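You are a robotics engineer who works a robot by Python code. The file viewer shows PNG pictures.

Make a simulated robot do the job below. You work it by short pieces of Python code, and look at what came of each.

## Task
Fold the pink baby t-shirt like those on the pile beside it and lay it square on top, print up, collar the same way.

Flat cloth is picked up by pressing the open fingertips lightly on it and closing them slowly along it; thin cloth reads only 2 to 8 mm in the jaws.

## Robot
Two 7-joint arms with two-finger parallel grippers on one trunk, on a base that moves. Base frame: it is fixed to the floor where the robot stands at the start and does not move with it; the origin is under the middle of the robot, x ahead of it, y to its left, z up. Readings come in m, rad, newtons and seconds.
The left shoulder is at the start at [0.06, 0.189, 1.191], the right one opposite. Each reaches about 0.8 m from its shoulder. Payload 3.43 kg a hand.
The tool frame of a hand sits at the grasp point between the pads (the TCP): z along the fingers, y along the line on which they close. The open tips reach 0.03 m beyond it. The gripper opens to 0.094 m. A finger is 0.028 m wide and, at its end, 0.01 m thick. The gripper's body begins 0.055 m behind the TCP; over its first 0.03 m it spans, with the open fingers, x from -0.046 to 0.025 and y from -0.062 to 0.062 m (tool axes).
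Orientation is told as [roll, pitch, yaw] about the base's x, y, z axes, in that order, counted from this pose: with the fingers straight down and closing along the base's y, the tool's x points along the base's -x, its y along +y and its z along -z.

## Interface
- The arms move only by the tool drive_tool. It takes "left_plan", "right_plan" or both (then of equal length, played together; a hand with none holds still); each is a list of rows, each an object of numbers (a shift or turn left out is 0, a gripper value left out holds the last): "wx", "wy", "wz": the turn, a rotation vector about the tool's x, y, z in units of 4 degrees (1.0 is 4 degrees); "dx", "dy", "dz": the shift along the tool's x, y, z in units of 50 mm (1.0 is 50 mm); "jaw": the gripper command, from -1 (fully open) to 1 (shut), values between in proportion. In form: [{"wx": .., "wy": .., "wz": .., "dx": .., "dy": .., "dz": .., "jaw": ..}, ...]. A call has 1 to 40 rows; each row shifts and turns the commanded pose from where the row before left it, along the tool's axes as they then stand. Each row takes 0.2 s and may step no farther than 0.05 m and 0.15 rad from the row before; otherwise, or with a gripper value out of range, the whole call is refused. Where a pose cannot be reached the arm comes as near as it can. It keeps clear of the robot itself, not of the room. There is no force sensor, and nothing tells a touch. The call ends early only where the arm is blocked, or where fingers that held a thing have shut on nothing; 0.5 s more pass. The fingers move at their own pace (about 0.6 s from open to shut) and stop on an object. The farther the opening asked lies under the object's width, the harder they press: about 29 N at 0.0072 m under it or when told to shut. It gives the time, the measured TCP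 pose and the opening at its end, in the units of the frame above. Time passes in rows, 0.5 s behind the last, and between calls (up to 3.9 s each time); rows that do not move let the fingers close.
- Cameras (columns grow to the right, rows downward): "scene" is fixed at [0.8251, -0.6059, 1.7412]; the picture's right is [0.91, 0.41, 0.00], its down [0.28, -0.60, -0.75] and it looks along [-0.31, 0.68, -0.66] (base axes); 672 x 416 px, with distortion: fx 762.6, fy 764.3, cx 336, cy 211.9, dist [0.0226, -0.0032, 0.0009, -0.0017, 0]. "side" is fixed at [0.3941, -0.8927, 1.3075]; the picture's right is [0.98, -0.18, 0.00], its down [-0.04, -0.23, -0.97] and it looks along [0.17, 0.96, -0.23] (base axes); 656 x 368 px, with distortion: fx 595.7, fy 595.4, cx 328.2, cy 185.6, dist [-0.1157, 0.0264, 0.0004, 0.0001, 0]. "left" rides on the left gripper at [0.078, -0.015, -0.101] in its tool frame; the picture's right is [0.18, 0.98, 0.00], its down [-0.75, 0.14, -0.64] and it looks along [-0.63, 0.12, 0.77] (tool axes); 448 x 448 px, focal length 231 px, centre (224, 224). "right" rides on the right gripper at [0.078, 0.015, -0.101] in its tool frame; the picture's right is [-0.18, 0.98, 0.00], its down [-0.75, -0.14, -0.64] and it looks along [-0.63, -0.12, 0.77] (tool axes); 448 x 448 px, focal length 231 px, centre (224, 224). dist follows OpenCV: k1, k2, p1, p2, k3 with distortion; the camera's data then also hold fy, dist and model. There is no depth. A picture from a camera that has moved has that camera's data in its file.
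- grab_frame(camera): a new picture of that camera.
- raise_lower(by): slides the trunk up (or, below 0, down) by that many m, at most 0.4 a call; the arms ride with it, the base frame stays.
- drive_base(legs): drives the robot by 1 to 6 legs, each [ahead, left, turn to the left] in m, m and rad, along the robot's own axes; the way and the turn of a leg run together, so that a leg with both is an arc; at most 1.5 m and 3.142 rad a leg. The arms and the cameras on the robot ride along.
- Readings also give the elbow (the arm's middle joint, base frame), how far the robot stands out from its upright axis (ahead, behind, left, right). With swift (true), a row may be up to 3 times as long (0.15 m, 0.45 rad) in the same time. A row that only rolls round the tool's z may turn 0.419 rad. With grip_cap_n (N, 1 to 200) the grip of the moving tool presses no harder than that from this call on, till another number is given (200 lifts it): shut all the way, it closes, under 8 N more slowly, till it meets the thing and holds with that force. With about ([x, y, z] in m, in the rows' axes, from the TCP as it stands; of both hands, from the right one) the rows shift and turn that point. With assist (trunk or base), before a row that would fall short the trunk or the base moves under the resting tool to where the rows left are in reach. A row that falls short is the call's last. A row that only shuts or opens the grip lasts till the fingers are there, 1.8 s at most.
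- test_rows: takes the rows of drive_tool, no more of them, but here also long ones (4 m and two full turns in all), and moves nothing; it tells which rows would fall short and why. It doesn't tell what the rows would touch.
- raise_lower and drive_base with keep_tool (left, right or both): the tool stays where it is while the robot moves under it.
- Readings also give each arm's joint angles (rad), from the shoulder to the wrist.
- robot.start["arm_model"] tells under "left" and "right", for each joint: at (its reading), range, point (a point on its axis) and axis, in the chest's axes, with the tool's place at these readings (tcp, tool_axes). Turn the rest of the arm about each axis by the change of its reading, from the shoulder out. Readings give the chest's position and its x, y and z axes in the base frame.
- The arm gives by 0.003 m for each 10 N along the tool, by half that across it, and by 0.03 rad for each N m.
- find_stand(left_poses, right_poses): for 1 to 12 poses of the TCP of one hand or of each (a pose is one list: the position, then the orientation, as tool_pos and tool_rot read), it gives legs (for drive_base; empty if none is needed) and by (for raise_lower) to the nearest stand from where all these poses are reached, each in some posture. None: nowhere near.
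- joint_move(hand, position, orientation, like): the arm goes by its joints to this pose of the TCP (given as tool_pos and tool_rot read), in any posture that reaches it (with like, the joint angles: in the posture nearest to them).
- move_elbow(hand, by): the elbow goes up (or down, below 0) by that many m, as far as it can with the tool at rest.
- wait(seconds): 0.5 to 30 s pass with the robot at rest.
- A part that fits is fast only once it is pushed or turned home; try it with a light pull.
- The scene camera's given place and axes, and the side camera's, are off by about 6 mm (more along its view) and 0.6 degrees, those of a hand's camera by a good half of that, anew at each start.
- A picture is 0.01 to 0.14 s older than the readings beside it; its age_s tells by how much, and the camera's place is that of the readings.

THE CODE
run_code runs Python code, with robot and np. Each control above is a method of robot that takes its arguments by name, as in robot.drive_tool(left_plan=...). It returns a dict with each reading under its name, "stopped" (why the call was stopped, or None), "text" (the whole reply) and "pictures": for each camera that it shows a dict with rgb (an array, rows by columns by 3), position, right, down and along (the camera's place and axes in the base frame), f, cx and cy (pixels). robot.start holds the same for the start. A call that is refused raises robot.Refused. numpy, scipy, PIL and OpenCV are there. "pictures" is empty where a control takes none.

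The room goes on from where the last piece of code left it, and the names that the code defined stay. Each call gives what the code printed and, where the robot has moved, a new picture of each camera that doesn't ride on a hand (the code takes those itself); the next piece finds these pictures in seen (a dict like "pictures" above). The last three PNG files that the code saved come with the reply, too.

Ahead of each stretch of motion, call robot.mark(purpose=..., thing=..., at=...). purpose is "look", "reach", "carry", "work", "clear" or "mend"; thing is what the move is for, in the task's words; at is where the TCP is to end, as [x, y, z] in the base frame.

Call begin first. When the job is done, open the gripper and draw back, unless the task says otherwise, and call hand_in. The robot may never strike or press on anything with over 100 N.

Request:
begin()

```text
The code runs in /workdir/runs/start0.
clock: 0.0
left_tool_pos: [0.4969, 0.2986, 1.0994]
left_tool_rot: [-0.004, 0.007, 0.002]
left_grip_width: 0.0941
left_joint angles: [0.246, 0.665, -0.124, 1.648, 0.002, 0.958, -0.246]
left_elbow: [0.263, 0.2402, 1.434]
right_tool_pos: [0.3425, -0.0655, 1.1222]
right_tool_rot: [-0.003, 0.009, -0.004]
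right_grip_width: 0.0941
right_joint angles: [-0.41, 0.059, 0.239, 2.04, 0.002, 0.812, 0.414]
right_elbow: [0.1421, -0.153, 1.491]
trunk travel left (down, up): [-0.763, 0.227]
robot x, y, heading: [0.0032, -0.0027, 0.0]
stands out: [0.55, 0.23, 0.36, 0.28]
chest position: [0.0018, 0.0006, 1.1906]
chest axes: [[1.0, 0.0, -0.0015], [0.0, 1.0, -0.0006], [0.0015, 0.0006, 1.0]]
at 0 s; pictures: scene, side
```

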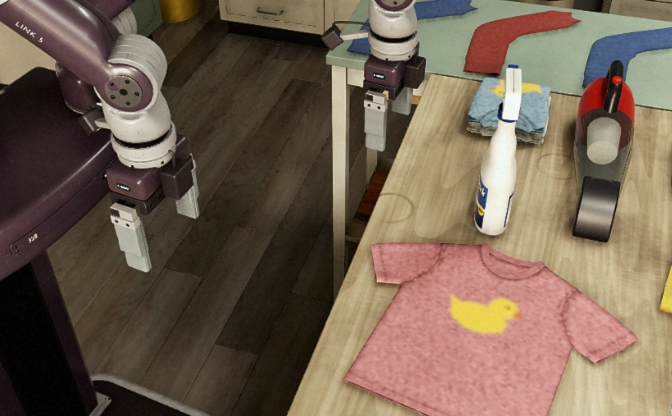

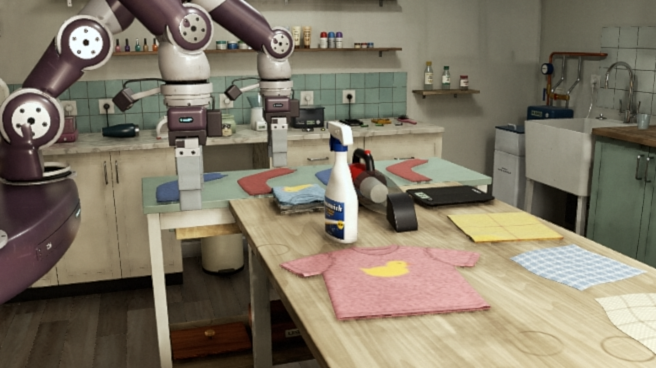

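```python
from PIL import Image
import cv2, json
print(robot.start.keys())
for k,v in robot.start.items():
    if k not in('pictures','text'): print(k,v)
P={}
for c in ['scene','side','left','right']:
    r=robot.grab_frame(camera=c)
    p=r['pictures'][c]; P[c]=p
    print(c,{k:v for k,v in p.items() if k!='rgb'})
def save(p,name,s=2,crop=None):
    a=p['rgb'] if isinstance(p,dict) else p
    im=Image.fromarray(np.asarray(a).astype(np.uint8))
    if crop: im=im.crop(crop)
    im.resize((int(im.width*s),int(im.height*s)),Image.LANCZOS).save(name)
save(P['scene'],'scene.png',2.5); save(P['left'],'left.png');save(P['right'],'right.png')
save(P['side'],'side.png',2.5)
```

```text
dict_keys(['stopped', 'text', 'clock', 'left_tool_pos', 'left_tool_rot', 'left_grip_width', 'left_joint angles', 'left_elbow', 'right_tool_pos', 'right_tool_rot', 'right_grip_width', 'right_joint angles', 'right_elbow', 'trunk travel left (down, up)', 'robot x, y, heading', 'stands out', 'chest position', 'chest axes', 'pictures', 'arm_model'])
stopped None
clock 0.0
left_tool_pos [0.4969, 0.2986, 1.0994]
left_tool_rot [-0.004, 0.007, 0.002]
left_grip_width 0.0941
left_joint angles [0.246, 0.665, -0.124, 1.648, 0.002, 0.958, -0.246]
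left_elbow [0.263, 0.2402, 1.434]
right_tool_pos [0.3425, -0.0655, 1.1222]
right_tool_rot [-0.003, 0.009, -0.004]
right_grip_width 0.0941
right_joint angles [-0.41, 0.059, 0.239, 2.04, 0.002, 0.812, 0.414]
right_elbow [0.1421, -0.153, 1.491]
trunk travel left (down, up) [-0.763, 0.227]
robot x, y, heading [0.0032, -0.0027, 0.0]
stands out [0.55, 0.23, 0.36, 0.28]
chest position [0.0018, 0.0006, 1.1906]
chest axes [[1.0, 0.0, -0.0015], [0.0, 1.0, -0.0006], [0.0015, 0.0006, 1.0]]
arm_model {'left': {'at': [0.24609, 0.66427, -0.12357, 1.64811, 0.00157, 0.95871, -0.24557], 'range': [[-2.25147, 2.25147], [-0.31416, 2.70526], [-0.45379, 1.65806], [0.03491, 2.56563], [-2.86234, 2.86234], [-2.00713, 0.95993], [-3.00197, 3.00197]], 'point': [[0.0584, 0.1882, -0.0994], [0.0582, 0.1881, 0.0006], [0.153, 0.2119, 0.1258], [0.2609, 0.2389, 0.2442], [0.3488, 0.261, 0.2225], [0.4944, 0.2976, 0.1162], [0.4941, 0.2975, 0.0462]], 'axis': [[-0.0015, -0.0006, 1.0], [-0.2436, 0.9699, 0.0002], [-0.2436, 0.9699, 0.0002], [-0.2436, 0.9699, 0.0002], [-0.7914, -0.1989, 0.578], [-0.2446, 0.9696, -0.0011], [0.0038, 0.0021, 1.0]], 'slides': [False, False, False, False, False, False, False], 'tcp': [0.4936, 0.2972, -0.0888], 'tool_axes': [[-1.0, -0.0015, 0.0038], [-0.0015, 1.0, -0.0021], [-0.0038, -0.0021, -1.0]]}, 'right': {'at': [-0.4105, 0.05934, 0.23928, 2.03994, 0.00122, 0.81088, 0.41329], 'range': [[-2.25147, 2.25147], [-0.31416, 2.70526], [-0.45379, 1.65806], [0.03491, 2.56563], [-2.86234, 2.86234], [-2.00713, 0.95993], [-3.00197, 3.00197]], 'point': [[0.0584, -0.1895, -0.0996], [0.0582, -0.1896, 0.0004], [0.0666, -0.1859, 0.1589], [0.1396, -0.1541, 0.3005], [0.2188, -0.1197, 0.2655], [0.3404, -0.0668, 0.138], [0.34, -0.0669, 0.068]], 'axis': [[0.0015, 0.0006, -1.0], [-0.399, 0.917, 0.0], [-0.399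, 0.917, 0.0], [-0.399, 0.917, 0.0], [0.6608, 0.2875, -0.6933], [-0.3982, 0.9173, 0.0009], [-0.006, -0.0017, -1.0]], 'slides': [False, False, False, False, False, False, False], 'tcp': [0.3391, -0.0671, -0.067], 'tool_axes': [[-1.0, 0.0038, 0.006], [0.0038, 1.0, -0.0017], [-0.006, -0.0017, -1.0]]}}
scene {'position': array([ 0.8251, -0.6059,  1.7412]), 'right': array([0.9103, 0.4139, 0.    ]), 'down': array([ 0.275 , -0.6048, -0.7474]), 'along': array([-0.3094,  0.6804, -0.6643]), 'f': 762.6, 'cx': 336.0, 'cy': 211.9, 'fy': 764.3, 'dist': array([ 0.0226, -0.0032,  0.0009, -0.0017,  0.    ]), 'model': 'radial', 'age_s': 0.092}
side {'position': array([ 0.3941, -0.8927,  1.3075]), 'right': array([ 0.9843, -0.1767,  0.    ]), 'down': array([-0.0415, -0.2313, -0.972 ]), 'along': array([ 0.1718,  0.9567, -0.235 ]), 'f': 595.7, 'cx': 328.2, 'cy': 185.6, 'fy': 595.4, 'dist': array([-1.157e-01,  2.640e-02,  4.000e-04,  1.000e-04,  0.000e+00]), 'model': 'radial', 'age_s': 0.079}
left {'position': array([0.4207, 0.2845, 1.2008]), 'right': array([-0.1847,  0.9827, -0.0013]), 'down': array([0.7585, 0.1435, 0.6357]), 'along': array([ 0.6249,  0.1164, -0.772 ]), 'f': 230.7, 'cx': 224.0, 'cy': 224.0, 'age_s': 0.05}
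right {'position': array([ 0.2676, -0.0499,  1.2246]), 'right': array([ 0.1885,  0.9821, -0.0045]), 'down': array([ 0.7595, -0.1429,  0.6346]), 'along': array([ 0.6225, -0.123 , -0.7728]), 'f': 230.7, 'cx': 224.0, 'cy': 224.0, 'age_s': 0.044}
at 0 s; pictures: left.png, right.png, side.png
```

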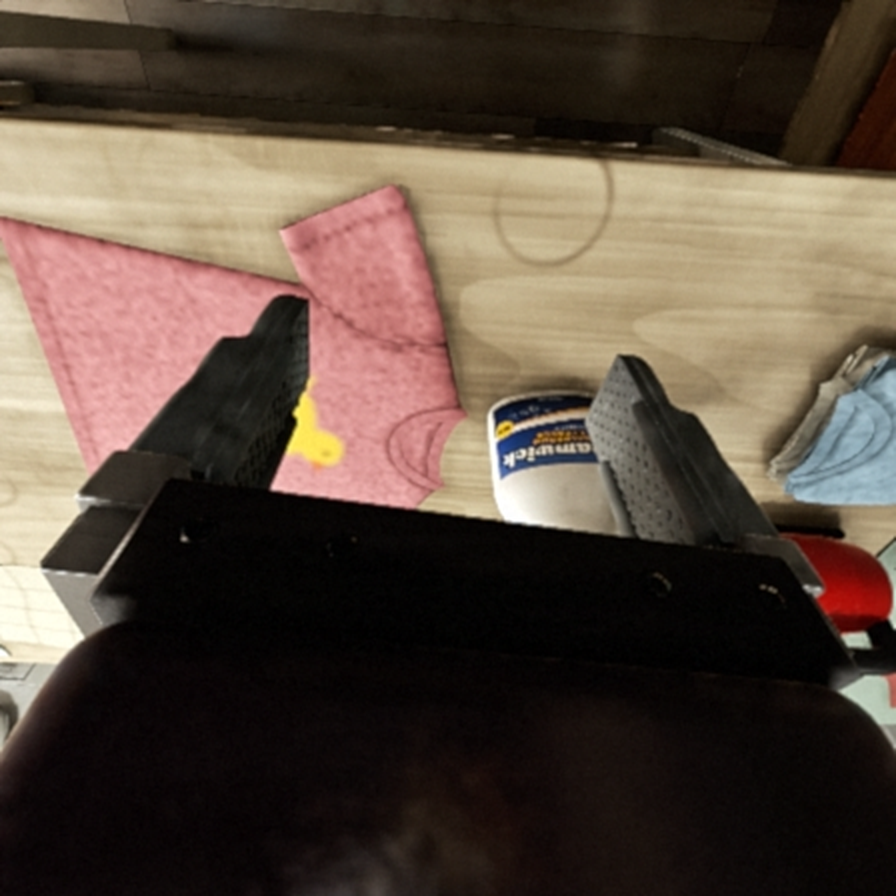

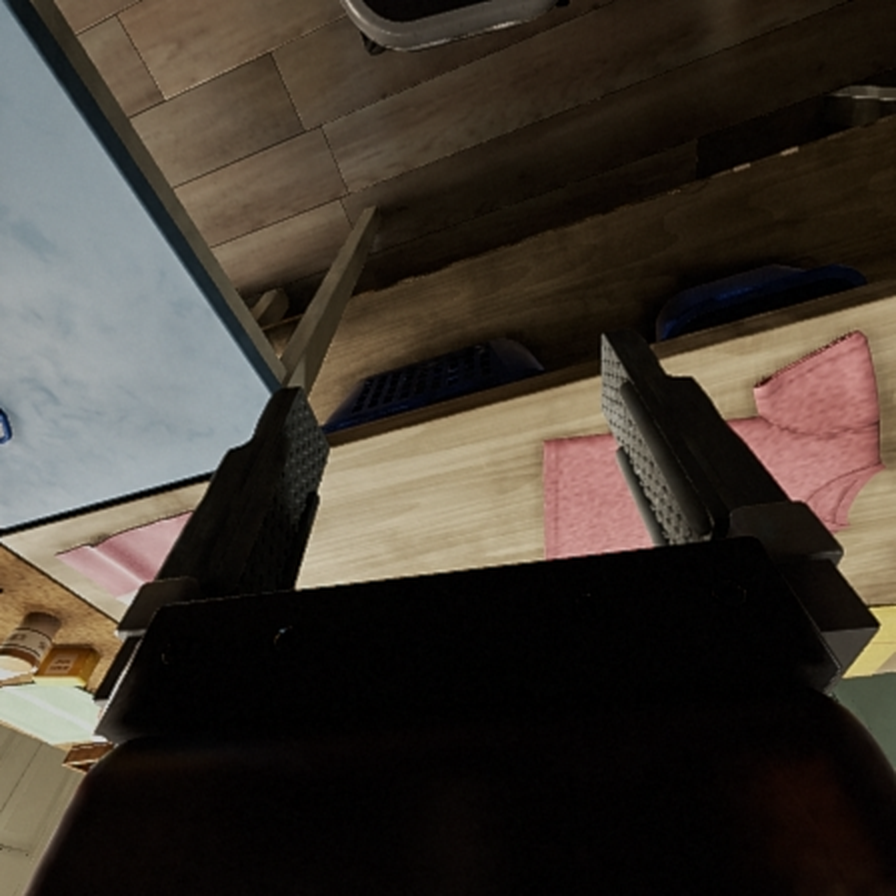

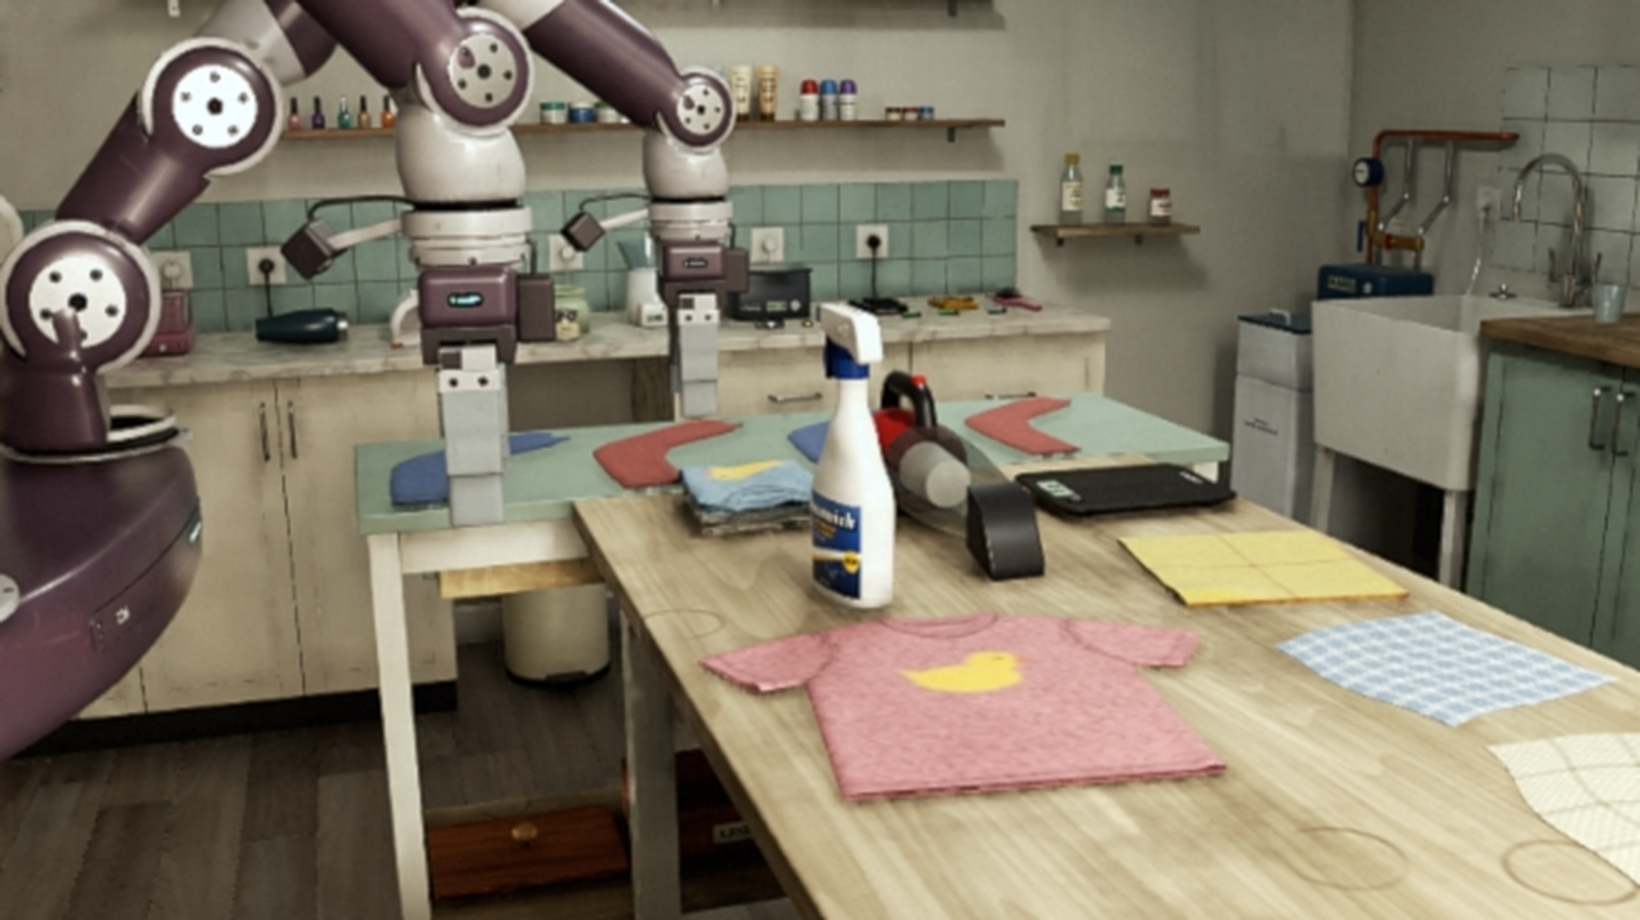

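```python
save(P['scene'],'a.png',8,(450,55,570,160)); save(P['side'],'b.png',10,(260,170,350,225)); save(P['scene'],'scene.png',2.5)
```

```text
at 0 s; pictures: a.png, b.png, scene.png
```

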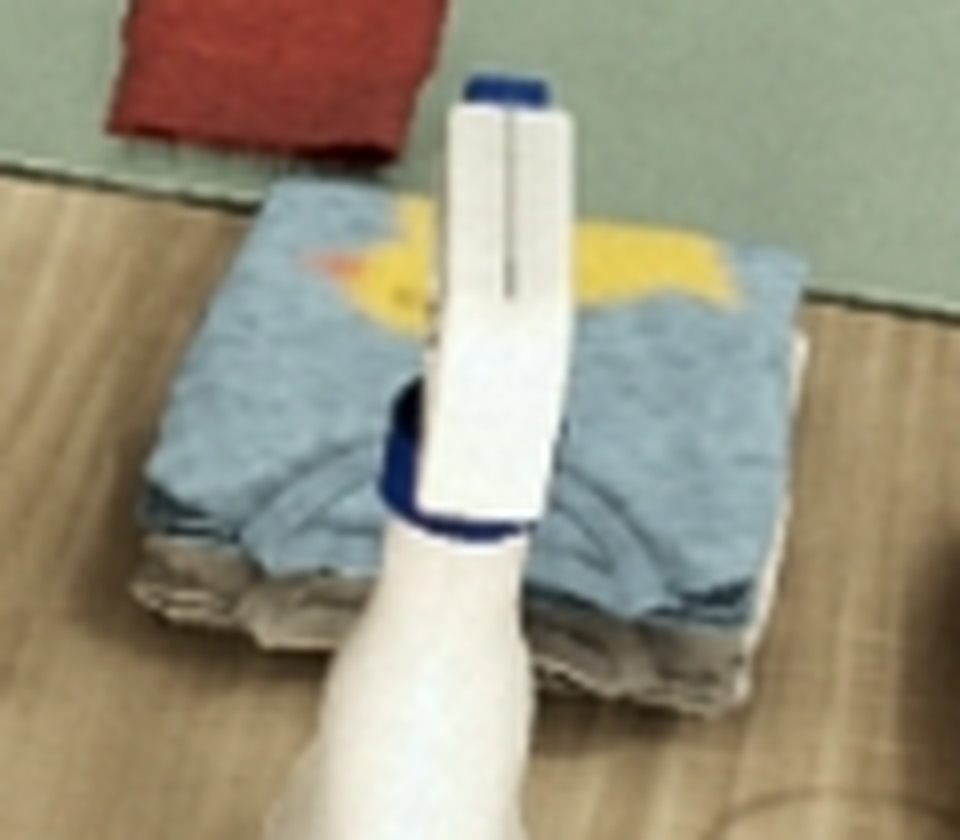

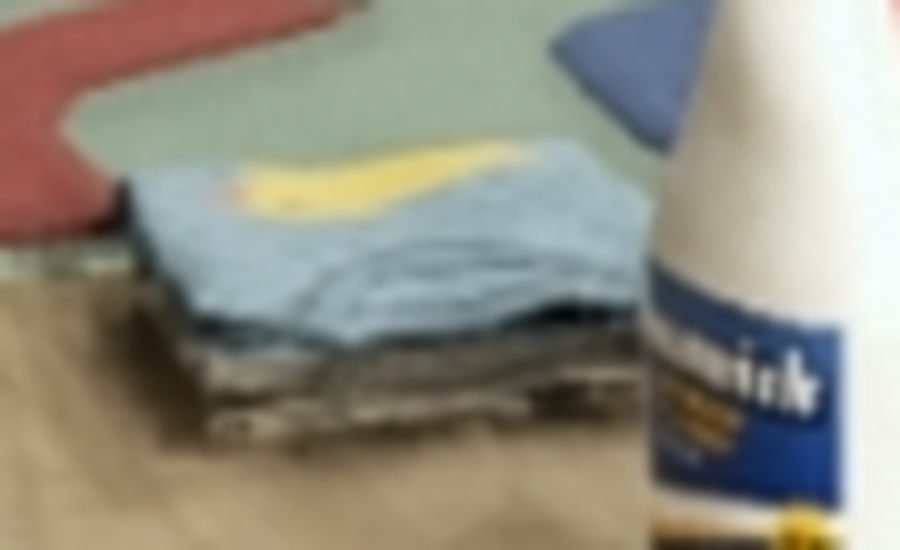

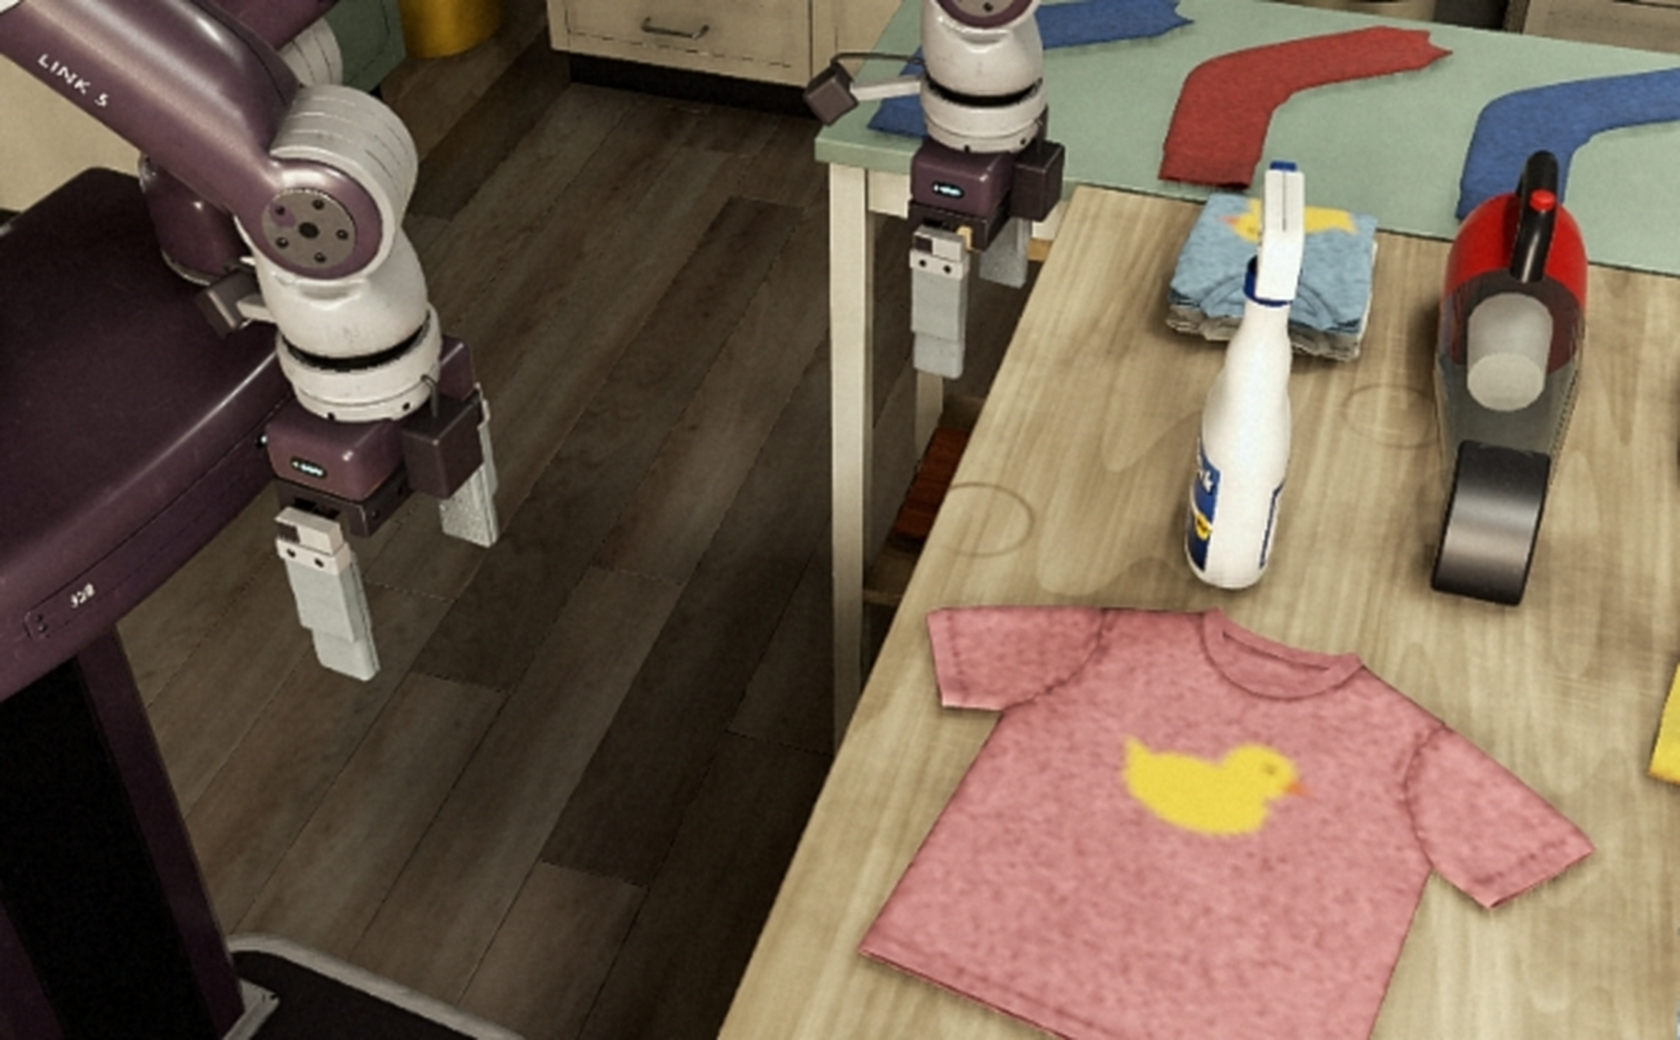

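```python
def ray(p,u,v):
    K=np.array([[p['f'],0,p['cx']],[0,p.get('fy',p['f']),p['cy']],[0,0,1]])
    d=np.asarray(p.get('dist',np.zeros(5)),float)
    x,y=cv2.undistortPoints(np.array([[[u,v]]],float),K,d)[0,0]
    r=np.asarray(p['along'])+x*np.asarray(p['right'])+y*np.asarray(p['down'])
    return np.asarray(p['position']),r/np.linalg.norm(r)
def onz(p,u,v,z):
    o,r=ray(p,u,v); return o+r*(z-o[2])/r[2]
def proj(p,X):
    X=np.atleast_2d(X)-np.asarray(p['position'])
    c=np.stack([X@p['right'],X@p['down'],X@p['along']],1)
    x=c[:,0]/c[:,2];y=c[:,1]/c[:,2]
    k1,k2,p1,p2,k3=p.get('dist',np.zeros(5))
    r2=x*x+y*y; g=1+k1*r2+k2*r2**2+k3*r2**3
    xd=x*g+2*p1*x*y+p2*(r2+2*x*x); yd=y*g+p1*(r2+2*y*y)+2*p2*x*y
    return np.stack([p['f']*xd+p['cx'],p.get('fy',p['f'])*yd+p['cy']],1)
def tri(obs):
    A=np.zeros((3,3));b=np.zeros(3)
    for p,u,v in obs:
        o,r=ray(p,u,v);M=np.eye(3)-np.outer(r,r);A+=M;b+=M@o
    X=np.linalg.solve(A,b)
    return X,[np.round(proj(p,X)[0]-[u,v],1) for p,u,v in obs]
np.set_printoptions(precision=4,suppress=True,linewidth=150)
def O(c,u,v):
    s={'scene':2.5,'side':2.5,'left':2,'right':2}[c]
    return (P[c],u/s,v/s)
pts={
'sleeveNearTop':[O('scene',928,612),O('side',700,664),O('left',396,184),O('right',862,331)],
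'sleeveNearBot':[O('scene',943,706),O('side',757,692),O('left',280,231),O('right',754,386)],
'hemNear':[O('scene',860,951),O('side',843,799),O('right',545,440)],
'sleeveFarTop':[O('scene',1594,851),O('side',1201,635)],
'sleeveFarBot':[O('scene',1491,908),O('side',1184,666)],
'collarNear':[O('scene',1217,610),O('side',882,616),O('left',467,414),O('right',884,466)],
'collarFar':[O('scene',1358,655),O('side',992,613),O('left',443,486),O('right',848,524)],
'beak':[O('scene',1308,793),O('side',1030,660),O('left',318,470)],
'tail':[O('scene',1128,738),O('side',902,670)],
'tablecorner':[O('scene',1077,186),O('side',574,502)],
'pileA':[O('scene',(450+272/8)*2.5,(55+180/8)*2.5),O('side',(260+12.8)*2.5,(170+17.5)*2.5)],
'pileB':[O('scene',(450+808/8)*2.5,(55+255/8)*2.5),O('side',(260+57.5)*2.5,(170+14.2)*2.5)],
'pileC':[O('scene',(450+145/8)*2.5,(55+472/8)*2.5),O('side',(260+19.5)*2.5,(170+30.8)*2.5)],
'bottletop':[O('scene',1284,172),O('side',835,304)],
}
for k,o in pts.items(): print(k,*tri(o))
```

```text
sleeveNearTop [0.4962 0.2588 0.8557] [array([-0.3, -3.9]), array([-1.7,  1.7]), array([-2.8,  8.9]), array([-0.9, -3.5])]
sleeveNearBot [0.537  0.1822 0.8571] [array([-1. , -4.4]), array([0.1, 2.7]), array([-2. ,  5.9]), array([-0.1, -2.7])]
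hemNear [ 0.5687 -0.0127  0.8599] [array([ 0.6, -4.1]), array([0.9, 1.9]), array([-1.4, -0. ])]
sleeveFarTop [0.928  0.2198 0.8674] [array([-1.9, -2.8]), array([1.9, 1.1])]
sleeveFarBot [0.8816 0.1514 0.8693] [array([-1.6, -2.4]), array([1.7, 0.9])]
collarNear [0.6711 0.3441 0.8528] [array([-0.5, -4. ]), array([-0.5,  3.4]), array([-2.7,  4.9]), array([ 0.8, -2.3])]
collarFar [0.7695 0.3406 0.8506] [array([ 0.5, -2.5]), array([-2. ,  3.3]), array([-1.6,  4.3]), array([ 0. , -1.3])]
beak [0.7662 0.2103 0.8526] [array([-0.9, -3.8]), array([-0.9,  4.6]), array([-1. ,  3.6])]
tail [0.6566 0.1888 0.8685] [array([-1. , -1.6]), array([1.2, 0.8])]
tablecorner [0.4098 0.8056 0.8545] [array([-1.1, -1.5]), array([1.1, 0.8])]
pileA [0.5343 0.7723 0.8971] [array([-1.2, -1.6]), array([1.2, 0.9])]
pileB [0.6688 0.7969 0.8954] [array([-1.3, -1.7]), array([1.2, 0.8])]
pileC [0.5412 0.6386 0.892 ] [array([-1.6, -2.1]), array([1.5, 1.1])]
bottletop [0.6486 0.4368 1.1288] [array([-1.1, -1.5]), array([1. , 0.8])]
at 0 s; pictures: none, as the robot has not moved
```

```python
from PIL import ImageDraw
from scipy.spatial.transform import Rotation as Rot
R0=np.diag([-1.,1,-1])
def Rtool(rpy): return Rot.from_euler('xyz',rpy).as_matrix()@R0
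def tiles(items,name,h=14,s=10,cols=5):
    W=2*h*s; rows=(len(items)+cols-1)//cols
    out=Image.new('RGB',(W*cols,W*rows))
    for i,(lab,p,u,v) in enumerate(items):
        M=np.array([[s,0,W/2-s*u],[0,s,W/2-s*v]],float)
        t=cv2.warpAffine(np.asarray(p['rgb']).astype(np.uint8),M,(W,W),flags=cv2.INTER_CUBIC)
        im=Image.fromarray(t);d=ImageDraw.Draw(im)
        d.ellipse((W/2-2,W/2-2,W/2+2,W/2+2),fill=(0,255,0));d.text((3,3),f"{lab} {u:.1f},{v:.1f}",fill=(0,255,255))
        out.paste(im,((i%cols)*W,(i//cols)*W))
    out.save(name)
items=[]
for k in ['sleeveNearTop','sleeveNearBot','hemNear','sleeveFarTop','sleeveFarBot','collarNear','collarFar','beak','tail','tablecorner']:
    for p,u,v in pts[k]: items.append((k,p,u-0.3,v-0.3))
tiles(items,'a.png',h=12,s=10,cols=6)
S=robot.start
items=[]
for h in ['left','right']:
    R=Rtool(S[h+'_tool_rot']);t=np.array(S[h+'_tool_pos'])
    for sy in(-1,1):
        X=t+R@np.array([0,sy*0.052,0.03])
        for c in['scene','side',h]:
            u,v=proj(P[c],X)[0]; items.append((h+str(sy)+c,P[c],u,v))
tiles(items,'b.png',h=20,s=7,cols=6)
```

```text
at 0 s; pictures: a.png, b.png
```

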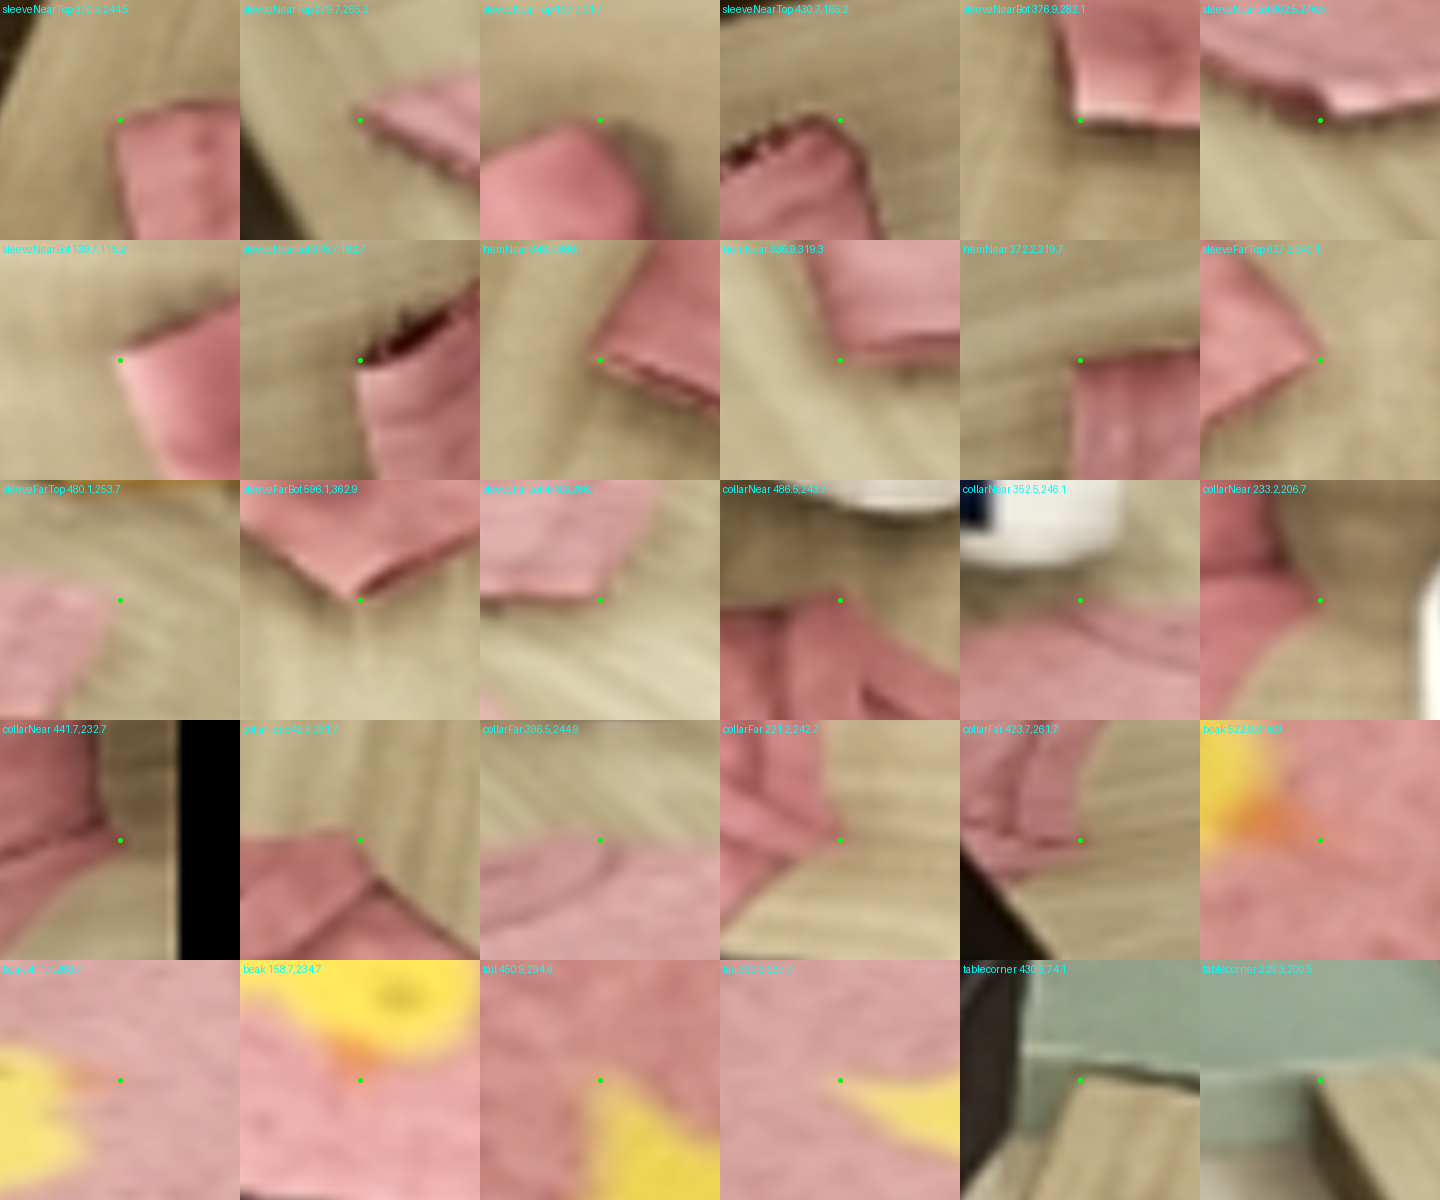

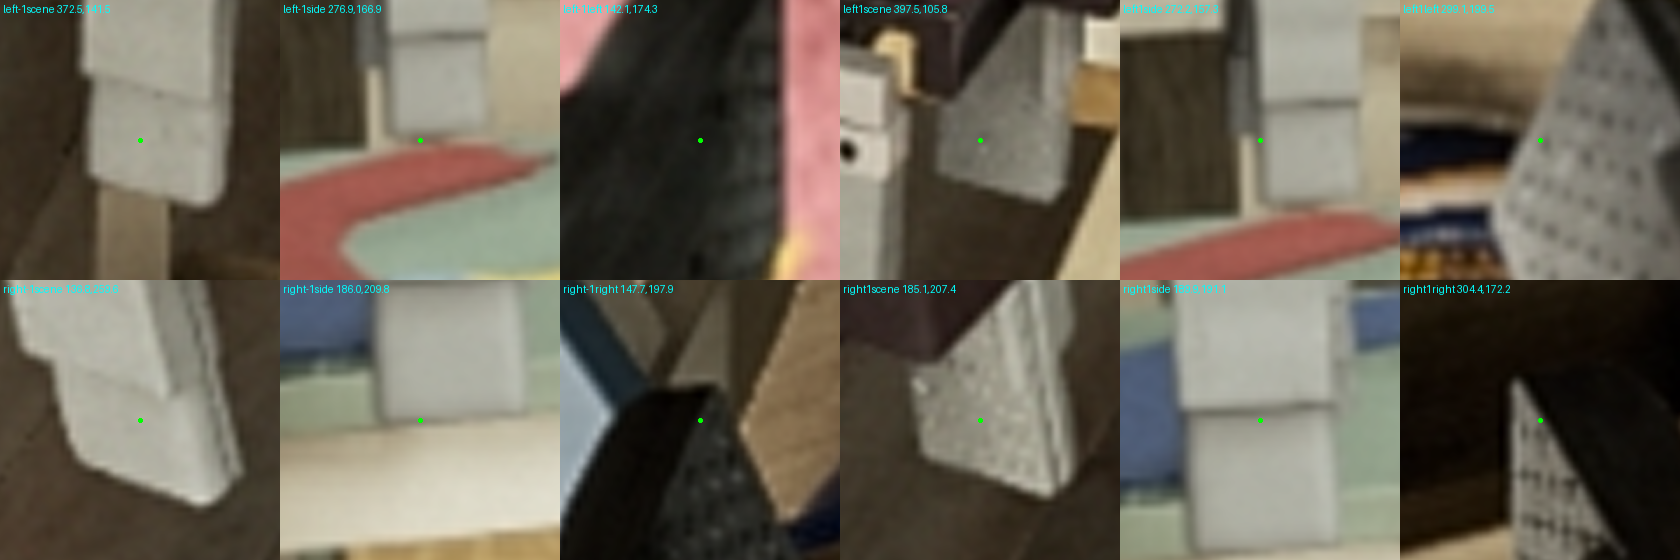

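```python
from scipy.optimize import least_squares
def corr(p,d):
    q=dict(p); Rm=Rot.from_rotvec(d[3:6]).as_matrix()
    q['position']=np.asarray(p['position'])+d[:3]
    for k in('right','down','along'): q[k]=Rm@np.asarray(p[k])
    return q
obs={ # name: (height above table or None, [(cam,u,v)])
'sleeveNearTop':(0.004,[('scene',370.6,244.8),('side',279.3,264.8),('left',196.0,91.7),('right',429.3,164.6)]),
'sleeveNearBot':(0.007,[('scene',376.8,281.8),('side',303.8,275.8),('left',138.8,114.6),('right',376.4,193.7)]),
'hemNear':(0.003,[('scene',343.3,380.1),('side',336.9,319.3),('right',271.5,220.3)]),
'sleeveFarTop':(0.004,[('scene',637.3,339.9),('side',480.1,252.8)]),
'sleeveFarBot':(0.007,[('scene',595.3,362.9),('side',472.6,265.6)]),
'collarNear':(0.004,[('scene',486.5,243.0),('left',233.0,206.5),('right',441.7,232.5)]),
'collarFar':(0.004,[('scene',542.3,260.8),('left',221.4,242.5),('right',423.7,261.9)]),
'beak':(0.004,[('scene',518.3,315.3),('side',408.0,263.0),('left',158.2,232.0)]),
'tail':(0.004,[('scene',451.2,294.0),('side',359.2,267.9)]),
'tablecorner':(0.0,[('scene',430.5,72.8),('side',228.6,198.8)]),
}
tipobs=[]
def tipw(h,l): return np.array(S[h+'_tool_pos'])+Rtool(S[h+'_tool_rot'])@np.array(l)
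for h,sy,c,du,dv,yy in [('left',-1,'scene',2.0,7.1,-.057),('left',-1,'side',2.8,-1.2,-.057),('left',1,'scene',2.4,6.8,.047),('right',-1,'scene',.6,9.1,-.057),('right',-1,'side',4.9,-.4,-.057),('right',1,'scene',1.2,8.1,.047)]:
    u,v=proj(P[c],tipw(h,[0,sy*.052,.03]))[0]; tipobs.append((h,[0,yy,.03],c,u+du,v+dv))
tipobs+=[('left',[.013,-.047,.03],'left',153.8,148.7),('left',[.013,.047,.03],'left',308.7,177.2),('left',[-.013,.047,.03],'left',293.0,210.7),
('right',[.013,-.047,.03],'right',150.8,193.0),('right',[-.013,-.047,.03],'right',164.2,224.7),('right',[.013,.047,.03],'right',300.9,166.2),('right',[-.013,.047,.03],'right',301.2,207.2)]
cams=['scene','side','left','right']; names=list(obs)
def unpack(x):
    D={c:x[6*i:6*i+6] for i,c in enumerate(cams)}; T={'left':x[24:27],'right':x[27:30]}
    C={c:corr(P[c],D[c]+(np.r_[T[c],0,0,0] if c in T else 0)) for c in cams}
    return D,T,C,x[30],x[31:].reshape(-1,3)
def res(x):
    D,T,C,zt,X=unpack(x); r=[]
    for c in cams:
        s=1 if c in('scene','side') else .6
        r+=list(D[c][:3]/(.006*s))+list(D[c][3:]/(.009*s))
    for h in T: r+=list(T[h]/.0025)
    for n,Xi in zip(names,X):
        r.append((Xi[2]-zt-obs[n][0])/.002)
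        for c,u,v in obs[n][1]: r+=list((proj(C[c],Xi)[0]-[u,v])/.7)
    for h,l,c,u,v in tipobs: r+=list((proj(C[c],tipw(h,l)+T[h])[0]-[u,v])/(1.5 if c==h else .7))
    return np.array(r)
x0=np.r_[np.zeros(30),.855,np.concatenate([tri([(P[c],u,v) for c,u,v in obs[n][1]])[0] for n in names])]
sol=least_squares(res,x0); D,T,C,zt,X=unpack(sol.x)
cov=np.linalg.inv(sol.jac.T@sol.jac)
print(sol.cost,len(sol.fun),zt,np.sqrt(cov[30,30]));print(D,T)
for n,Xi in zip(names,X): print(n,Xi)
def topview(p,z,x0=.35,x1=1.1,y0=-.3,y1=.9,s=1200,grid=.05,name=None):
    # picture: right = -y, up = +x  (as the robot sees it)
    W=int((y1-y0)*s);H=int((x1-x0)*s)
    yy,xx=np.meshgrid(y1-np.arange(W)/s,x1-np.arange(H)/s)
    Xw=np.stack([xx.ravel(),yy.ravel(),np.full(xx.size,z)],1)
    uv=proj(p,Xw).astype(np.float32); bad=((Xw-p['position'])@p['along'])<.02; uv[bad]=-10
    t=cv2.remap(np.asarray(p['rgb']).astype(np.uint8),uv[:,0].reshape(H,W),uv[:,1].reshape(H,W),cv2.INTER_CUBIC)
    im=Image.fromarray(t);d=ImageDraw.Draw(im,'RGBA')
    if grid:
        for gx in np.arange(np.ceil(x0/grid-1e-6)*grid,x1,grid):
            d.line((0,(x1-gx)*s,W,(x1-gx)*s),fill=(0,255,255,70));d.text((2,(x1-gx)*s-11),f"{gx:.2f}",fill=(0,255,255))
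        for gy in np.arange(np.ceil(y0/grid-1e-6)*grid,y1,grid):
            d.line(((y1-gy)*s,0,(y1-gy)*s,H),fill=(0,255,255,70));d.text(((y1-gy)*s+2,2),f"{gy:.2f}",fill=(0,255,255))
    if name: im.save(name)
    return im
topview(C['scene'],zt+.003,name='a.png');topview(C['side'],zt+.003,name='b.png');topview(C['left'],zt+.003,name='c.png')
```

```text
19.631055336194507 122 0.8533760161327738 0.0025835275565956927
{'scene': array([ 0.0001,  0.0064, -0.0012,  0.0003,  0.0086,  0.0028]), 'side': array([-0.0045, -0.0011,  0.0016, -0.0038,  0.0115, -0.0018]), 'left': array([ 0.0039, -0.0029, -0.0013, -0.0017, -0.0065, -0.0006]), 'right': array([-0.0067, -0.0025, -0.0061,  0.0072, -0.0004,  0.0031])} {'left': array([ 0.0001, -0.0012, -0.0004]), 'right': array([0.0007, 0.0003, 0.0003])}
sleeveNearTop [0.4903 0.2546 0.8583]
sleeveNearBot [0.5321 0.1799 0.8603]
hemNear [ 0.5597 -0.0111  0.8578]
sleeveFarTop [0.9218 0.231  0.8578]
sleeveFarBot [0.8738 0.1614 0.8602]
collarNear [0.6633 0.3401 0.8558]
collarFar [0.7577 0.3361 0.8559]
beak [0.7516 0.2066 0.8573]
tail [0.6468 0.2048 0.8578]
tablecorner [0.3977 0.8188 0.8535]
at 0 s; pictures: a.png, b.png, c.png
```

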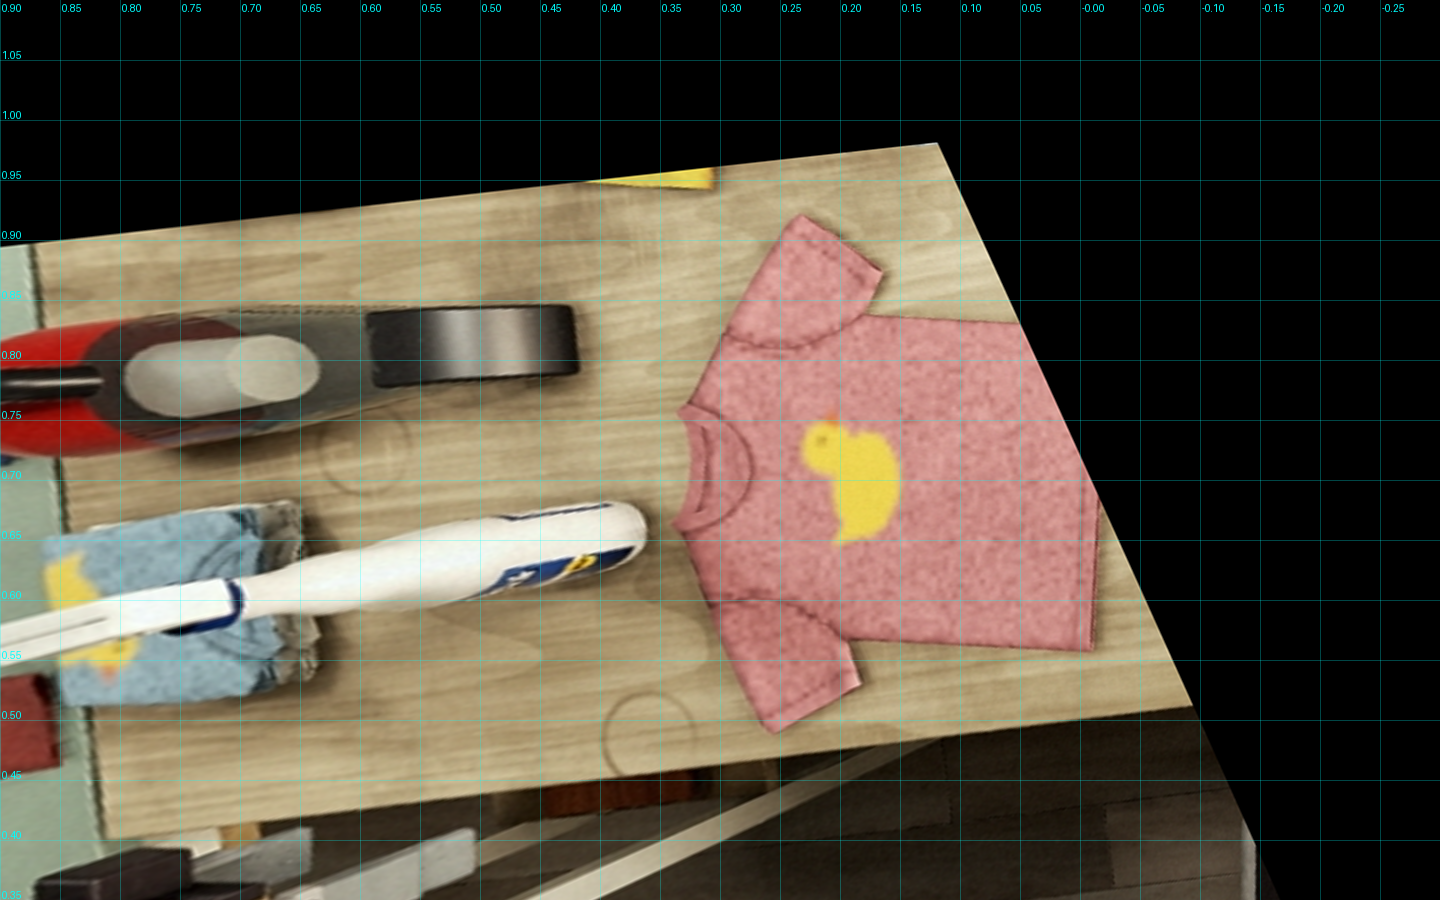

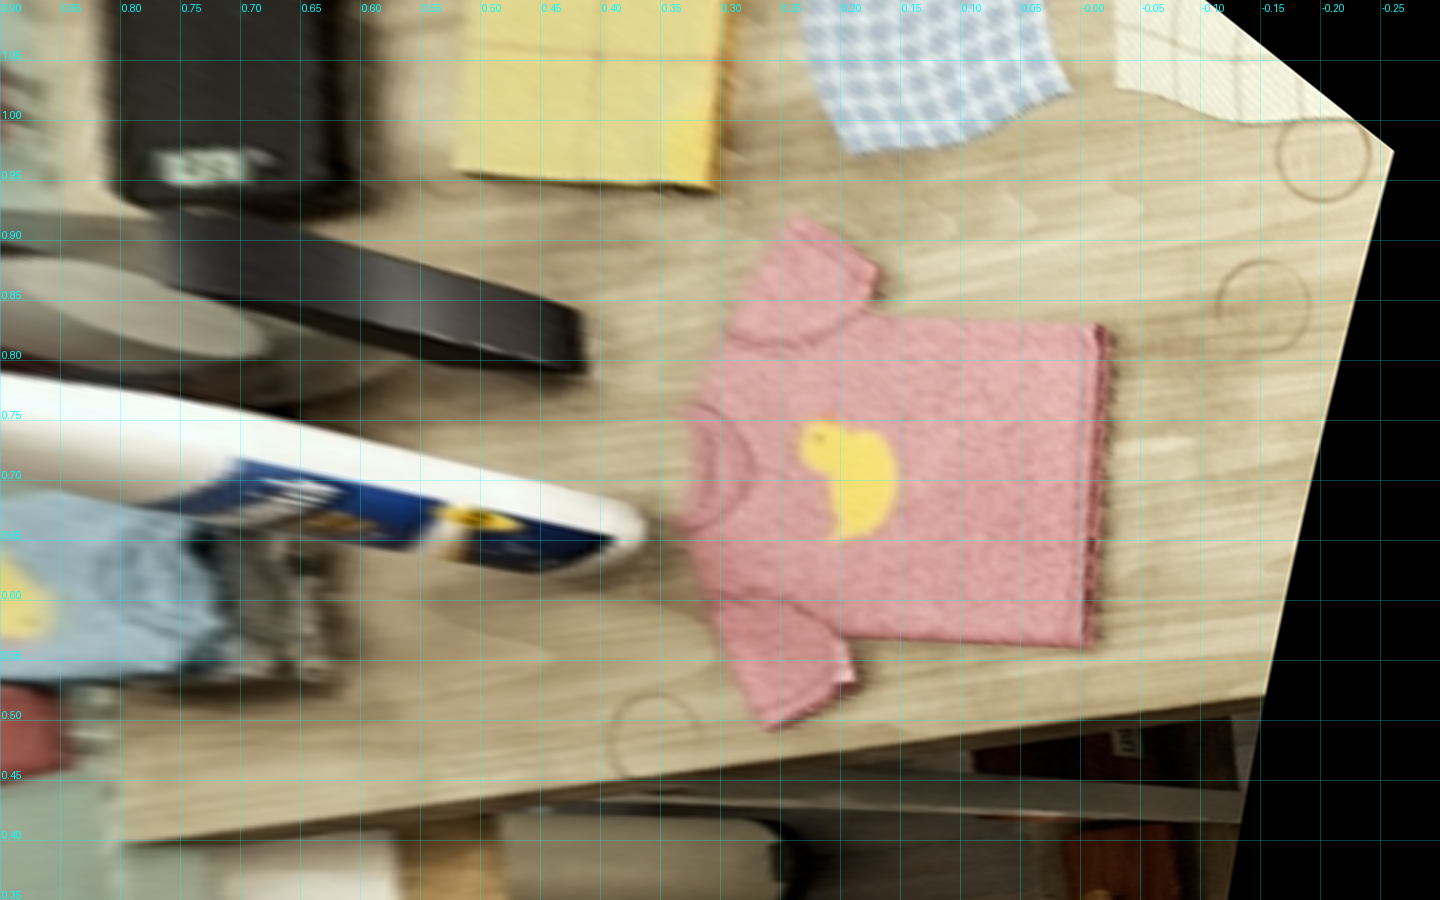

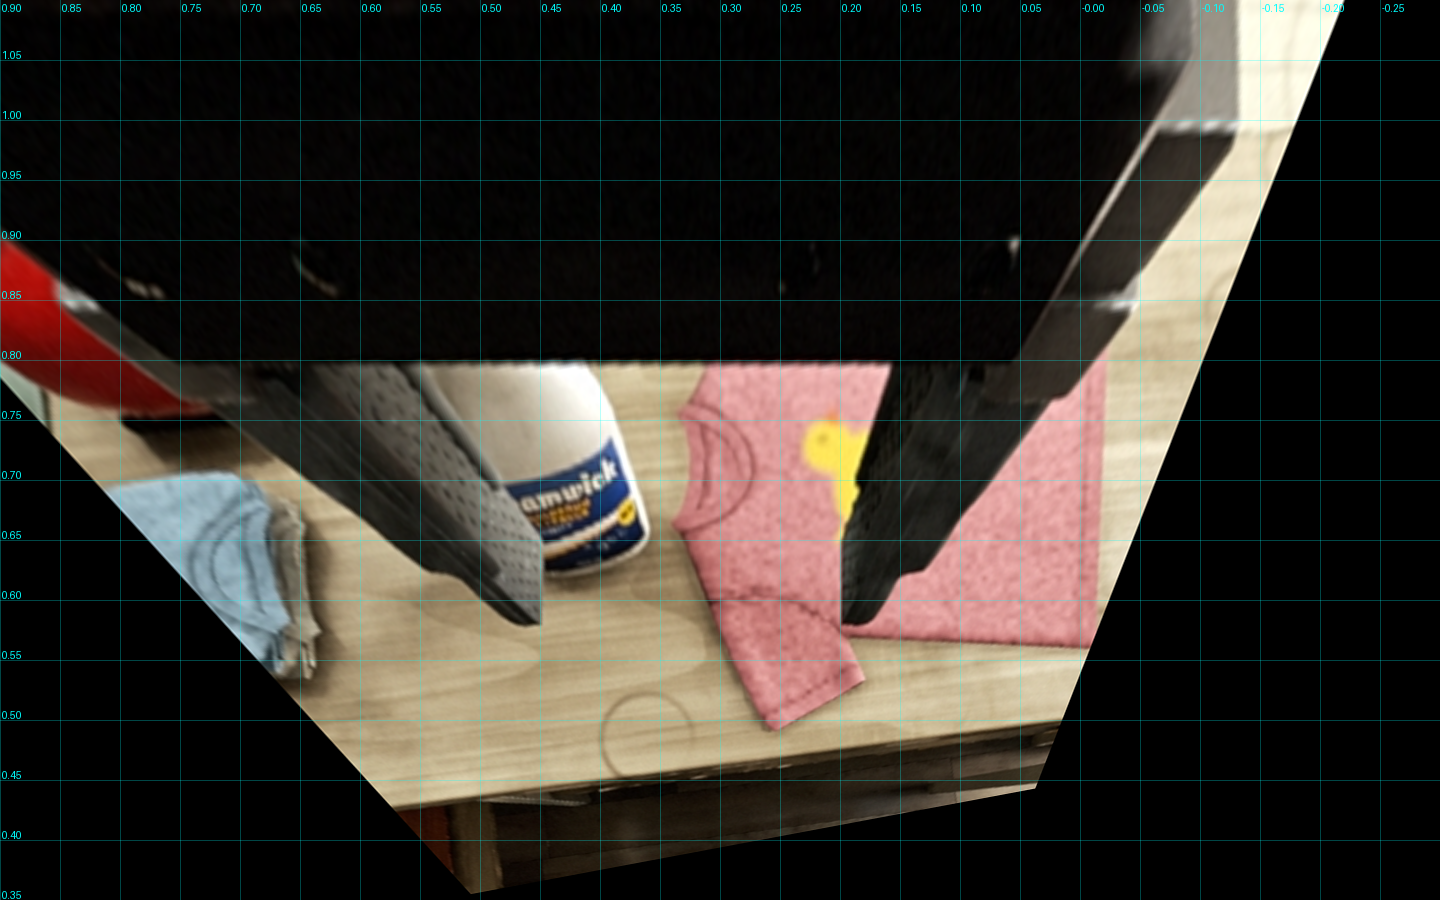

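```python
def OC(c,u,v):
    s={'scene':2.5,'side':2.5,'left':2,'right':2}[c]
    return (C[c],u/s-.3,v/s-.3)
for k in ['pileA','pileB','pileC','bottletop']:
    print(k,*tri([(C[c],o[1]-.4,o[2]-.4) for c,o in zip(['scene','side'],pts[k])]))
print('collar tip',tri([(C['scene'],450+270/8-.4,55+575/8-.4),(C['side'],260+34.5-.4,170+34.5-.4),(C['left'],866/2-.3,365/2-.3)]))
print('base corner',onz(*OC('scene',250,940),0.2),onz(*OC('scene',250,940),0.3),onz(*OC('scene',520,1035),0.2))
for z in(.05,.1,.2,.3):print(z,onz(*OC('right',390,48),z),onz(*OC('right',550,10),z),onz(*OC('right',345,5),z))
print('chest',tri([OC('scene',265,440),OC('side',197,530)]))
print('chest logo',tri([OC('scene',82,594),OC('side',122,613)]))
print('leg foot',onz(*OC('right',372,210),0))
for z in(.1,.15,.2,.25):print('shelf edge',z,onz(*OC('right',360,292),z),onz(*OC('right',800,148),z))
a=topview(C['scene'],.887,.47,.74,.57,.85,2600,.02);b=topview(C['left'],.887,.47,.74,.57,.85,2600,.02)
o=Image.new('RGB',(a.width*2,a.height));o.paste(a,(0,0));o.paste(b,(a.width,0));o.save('a.png')
save(np.clip((P['right']['rgb']/255.)**.5*255,0,255),'b.png',2.5)
save(np.clip((P['scene']['rgb']/255.)**.5*255,0,255),'c.png',2)
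```

```text
pileA [0.5243 0.7857 0.8913] [array([0.3, 0.3]), array([-0.2, -0.2])]
pileB [0.6597 0.8113 0.8879] [array([0.3, 0.4]), array([-0.3, -0.2])]
pileC [0.5312 0.6516 0.886 ] [array([-0.1, -0.2]), array([0.1, 0.1])]
bottletop [0.6422 0.4469 1.1245] [array([0.6, 0.7]), array([-0.5, -0.4])]
collar tip (array([0.5622, 0.6532, 0.8659]), [array([-1.5, -1.4]), array([-3.3,  2.7]), array([-3.7,  8.3])])
base corner [-0.1896  0.1953  0.2   ] [-0.1237  0.1437  0.3   ] [0.1099 0.2108 0.2   ]
0.05 [ 0.2087 -0.153   0.05  ] [0.2121 0.1505 0.05  ] [ 0.1359 -0.2182  0.05  ]
0.1 [ 0.2109 -0.1487  0.1   ] [0.2143 0.1418 0.1   ] [ 0.1412 -0.2111  0.1   ]
0.2 [ 0.2155 -0.1401  0.2   ] [0.2185 0.1245 0.2   ] [ 0.152  -0.1969  0.2   ]
0.3 [ 0.22   -0.1314  0.3   ] [0.2227 0.1071 0.3   ] [ 0.1628 -0.1827  0.3   ]
chest (array([0.158 , 0.0445, 1.0518]), [array([-0.4, -0.5]), array([0.5, 0.3])])
chest logo (array([ 0.1475, -0.0973,  1.0471]), [array([-0. , -0.1]), array([0., 0.])])
leg foot [ 0.4824 -0.2774  0.    ]
shelf edge 0.1 [ 0.6346 -0.3405  0.1   ] [0.5162 0.635  0.1   ]
shelf edge 0.15 [ 0.6179 -0.3276  0.15  ] [0.5048 0.6043 0.15  ]
shelf edge 0.2 [ 0.6012 -0.3147  0.2   ] [0.4934 0.5736 0.2   ]
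shelf edge 0.25 [ 0.5846 -0.3018  0.25  ] [0.482  0.5429 0.25  ]
at 0 s; pictures: a.png, b.png, c.png
```

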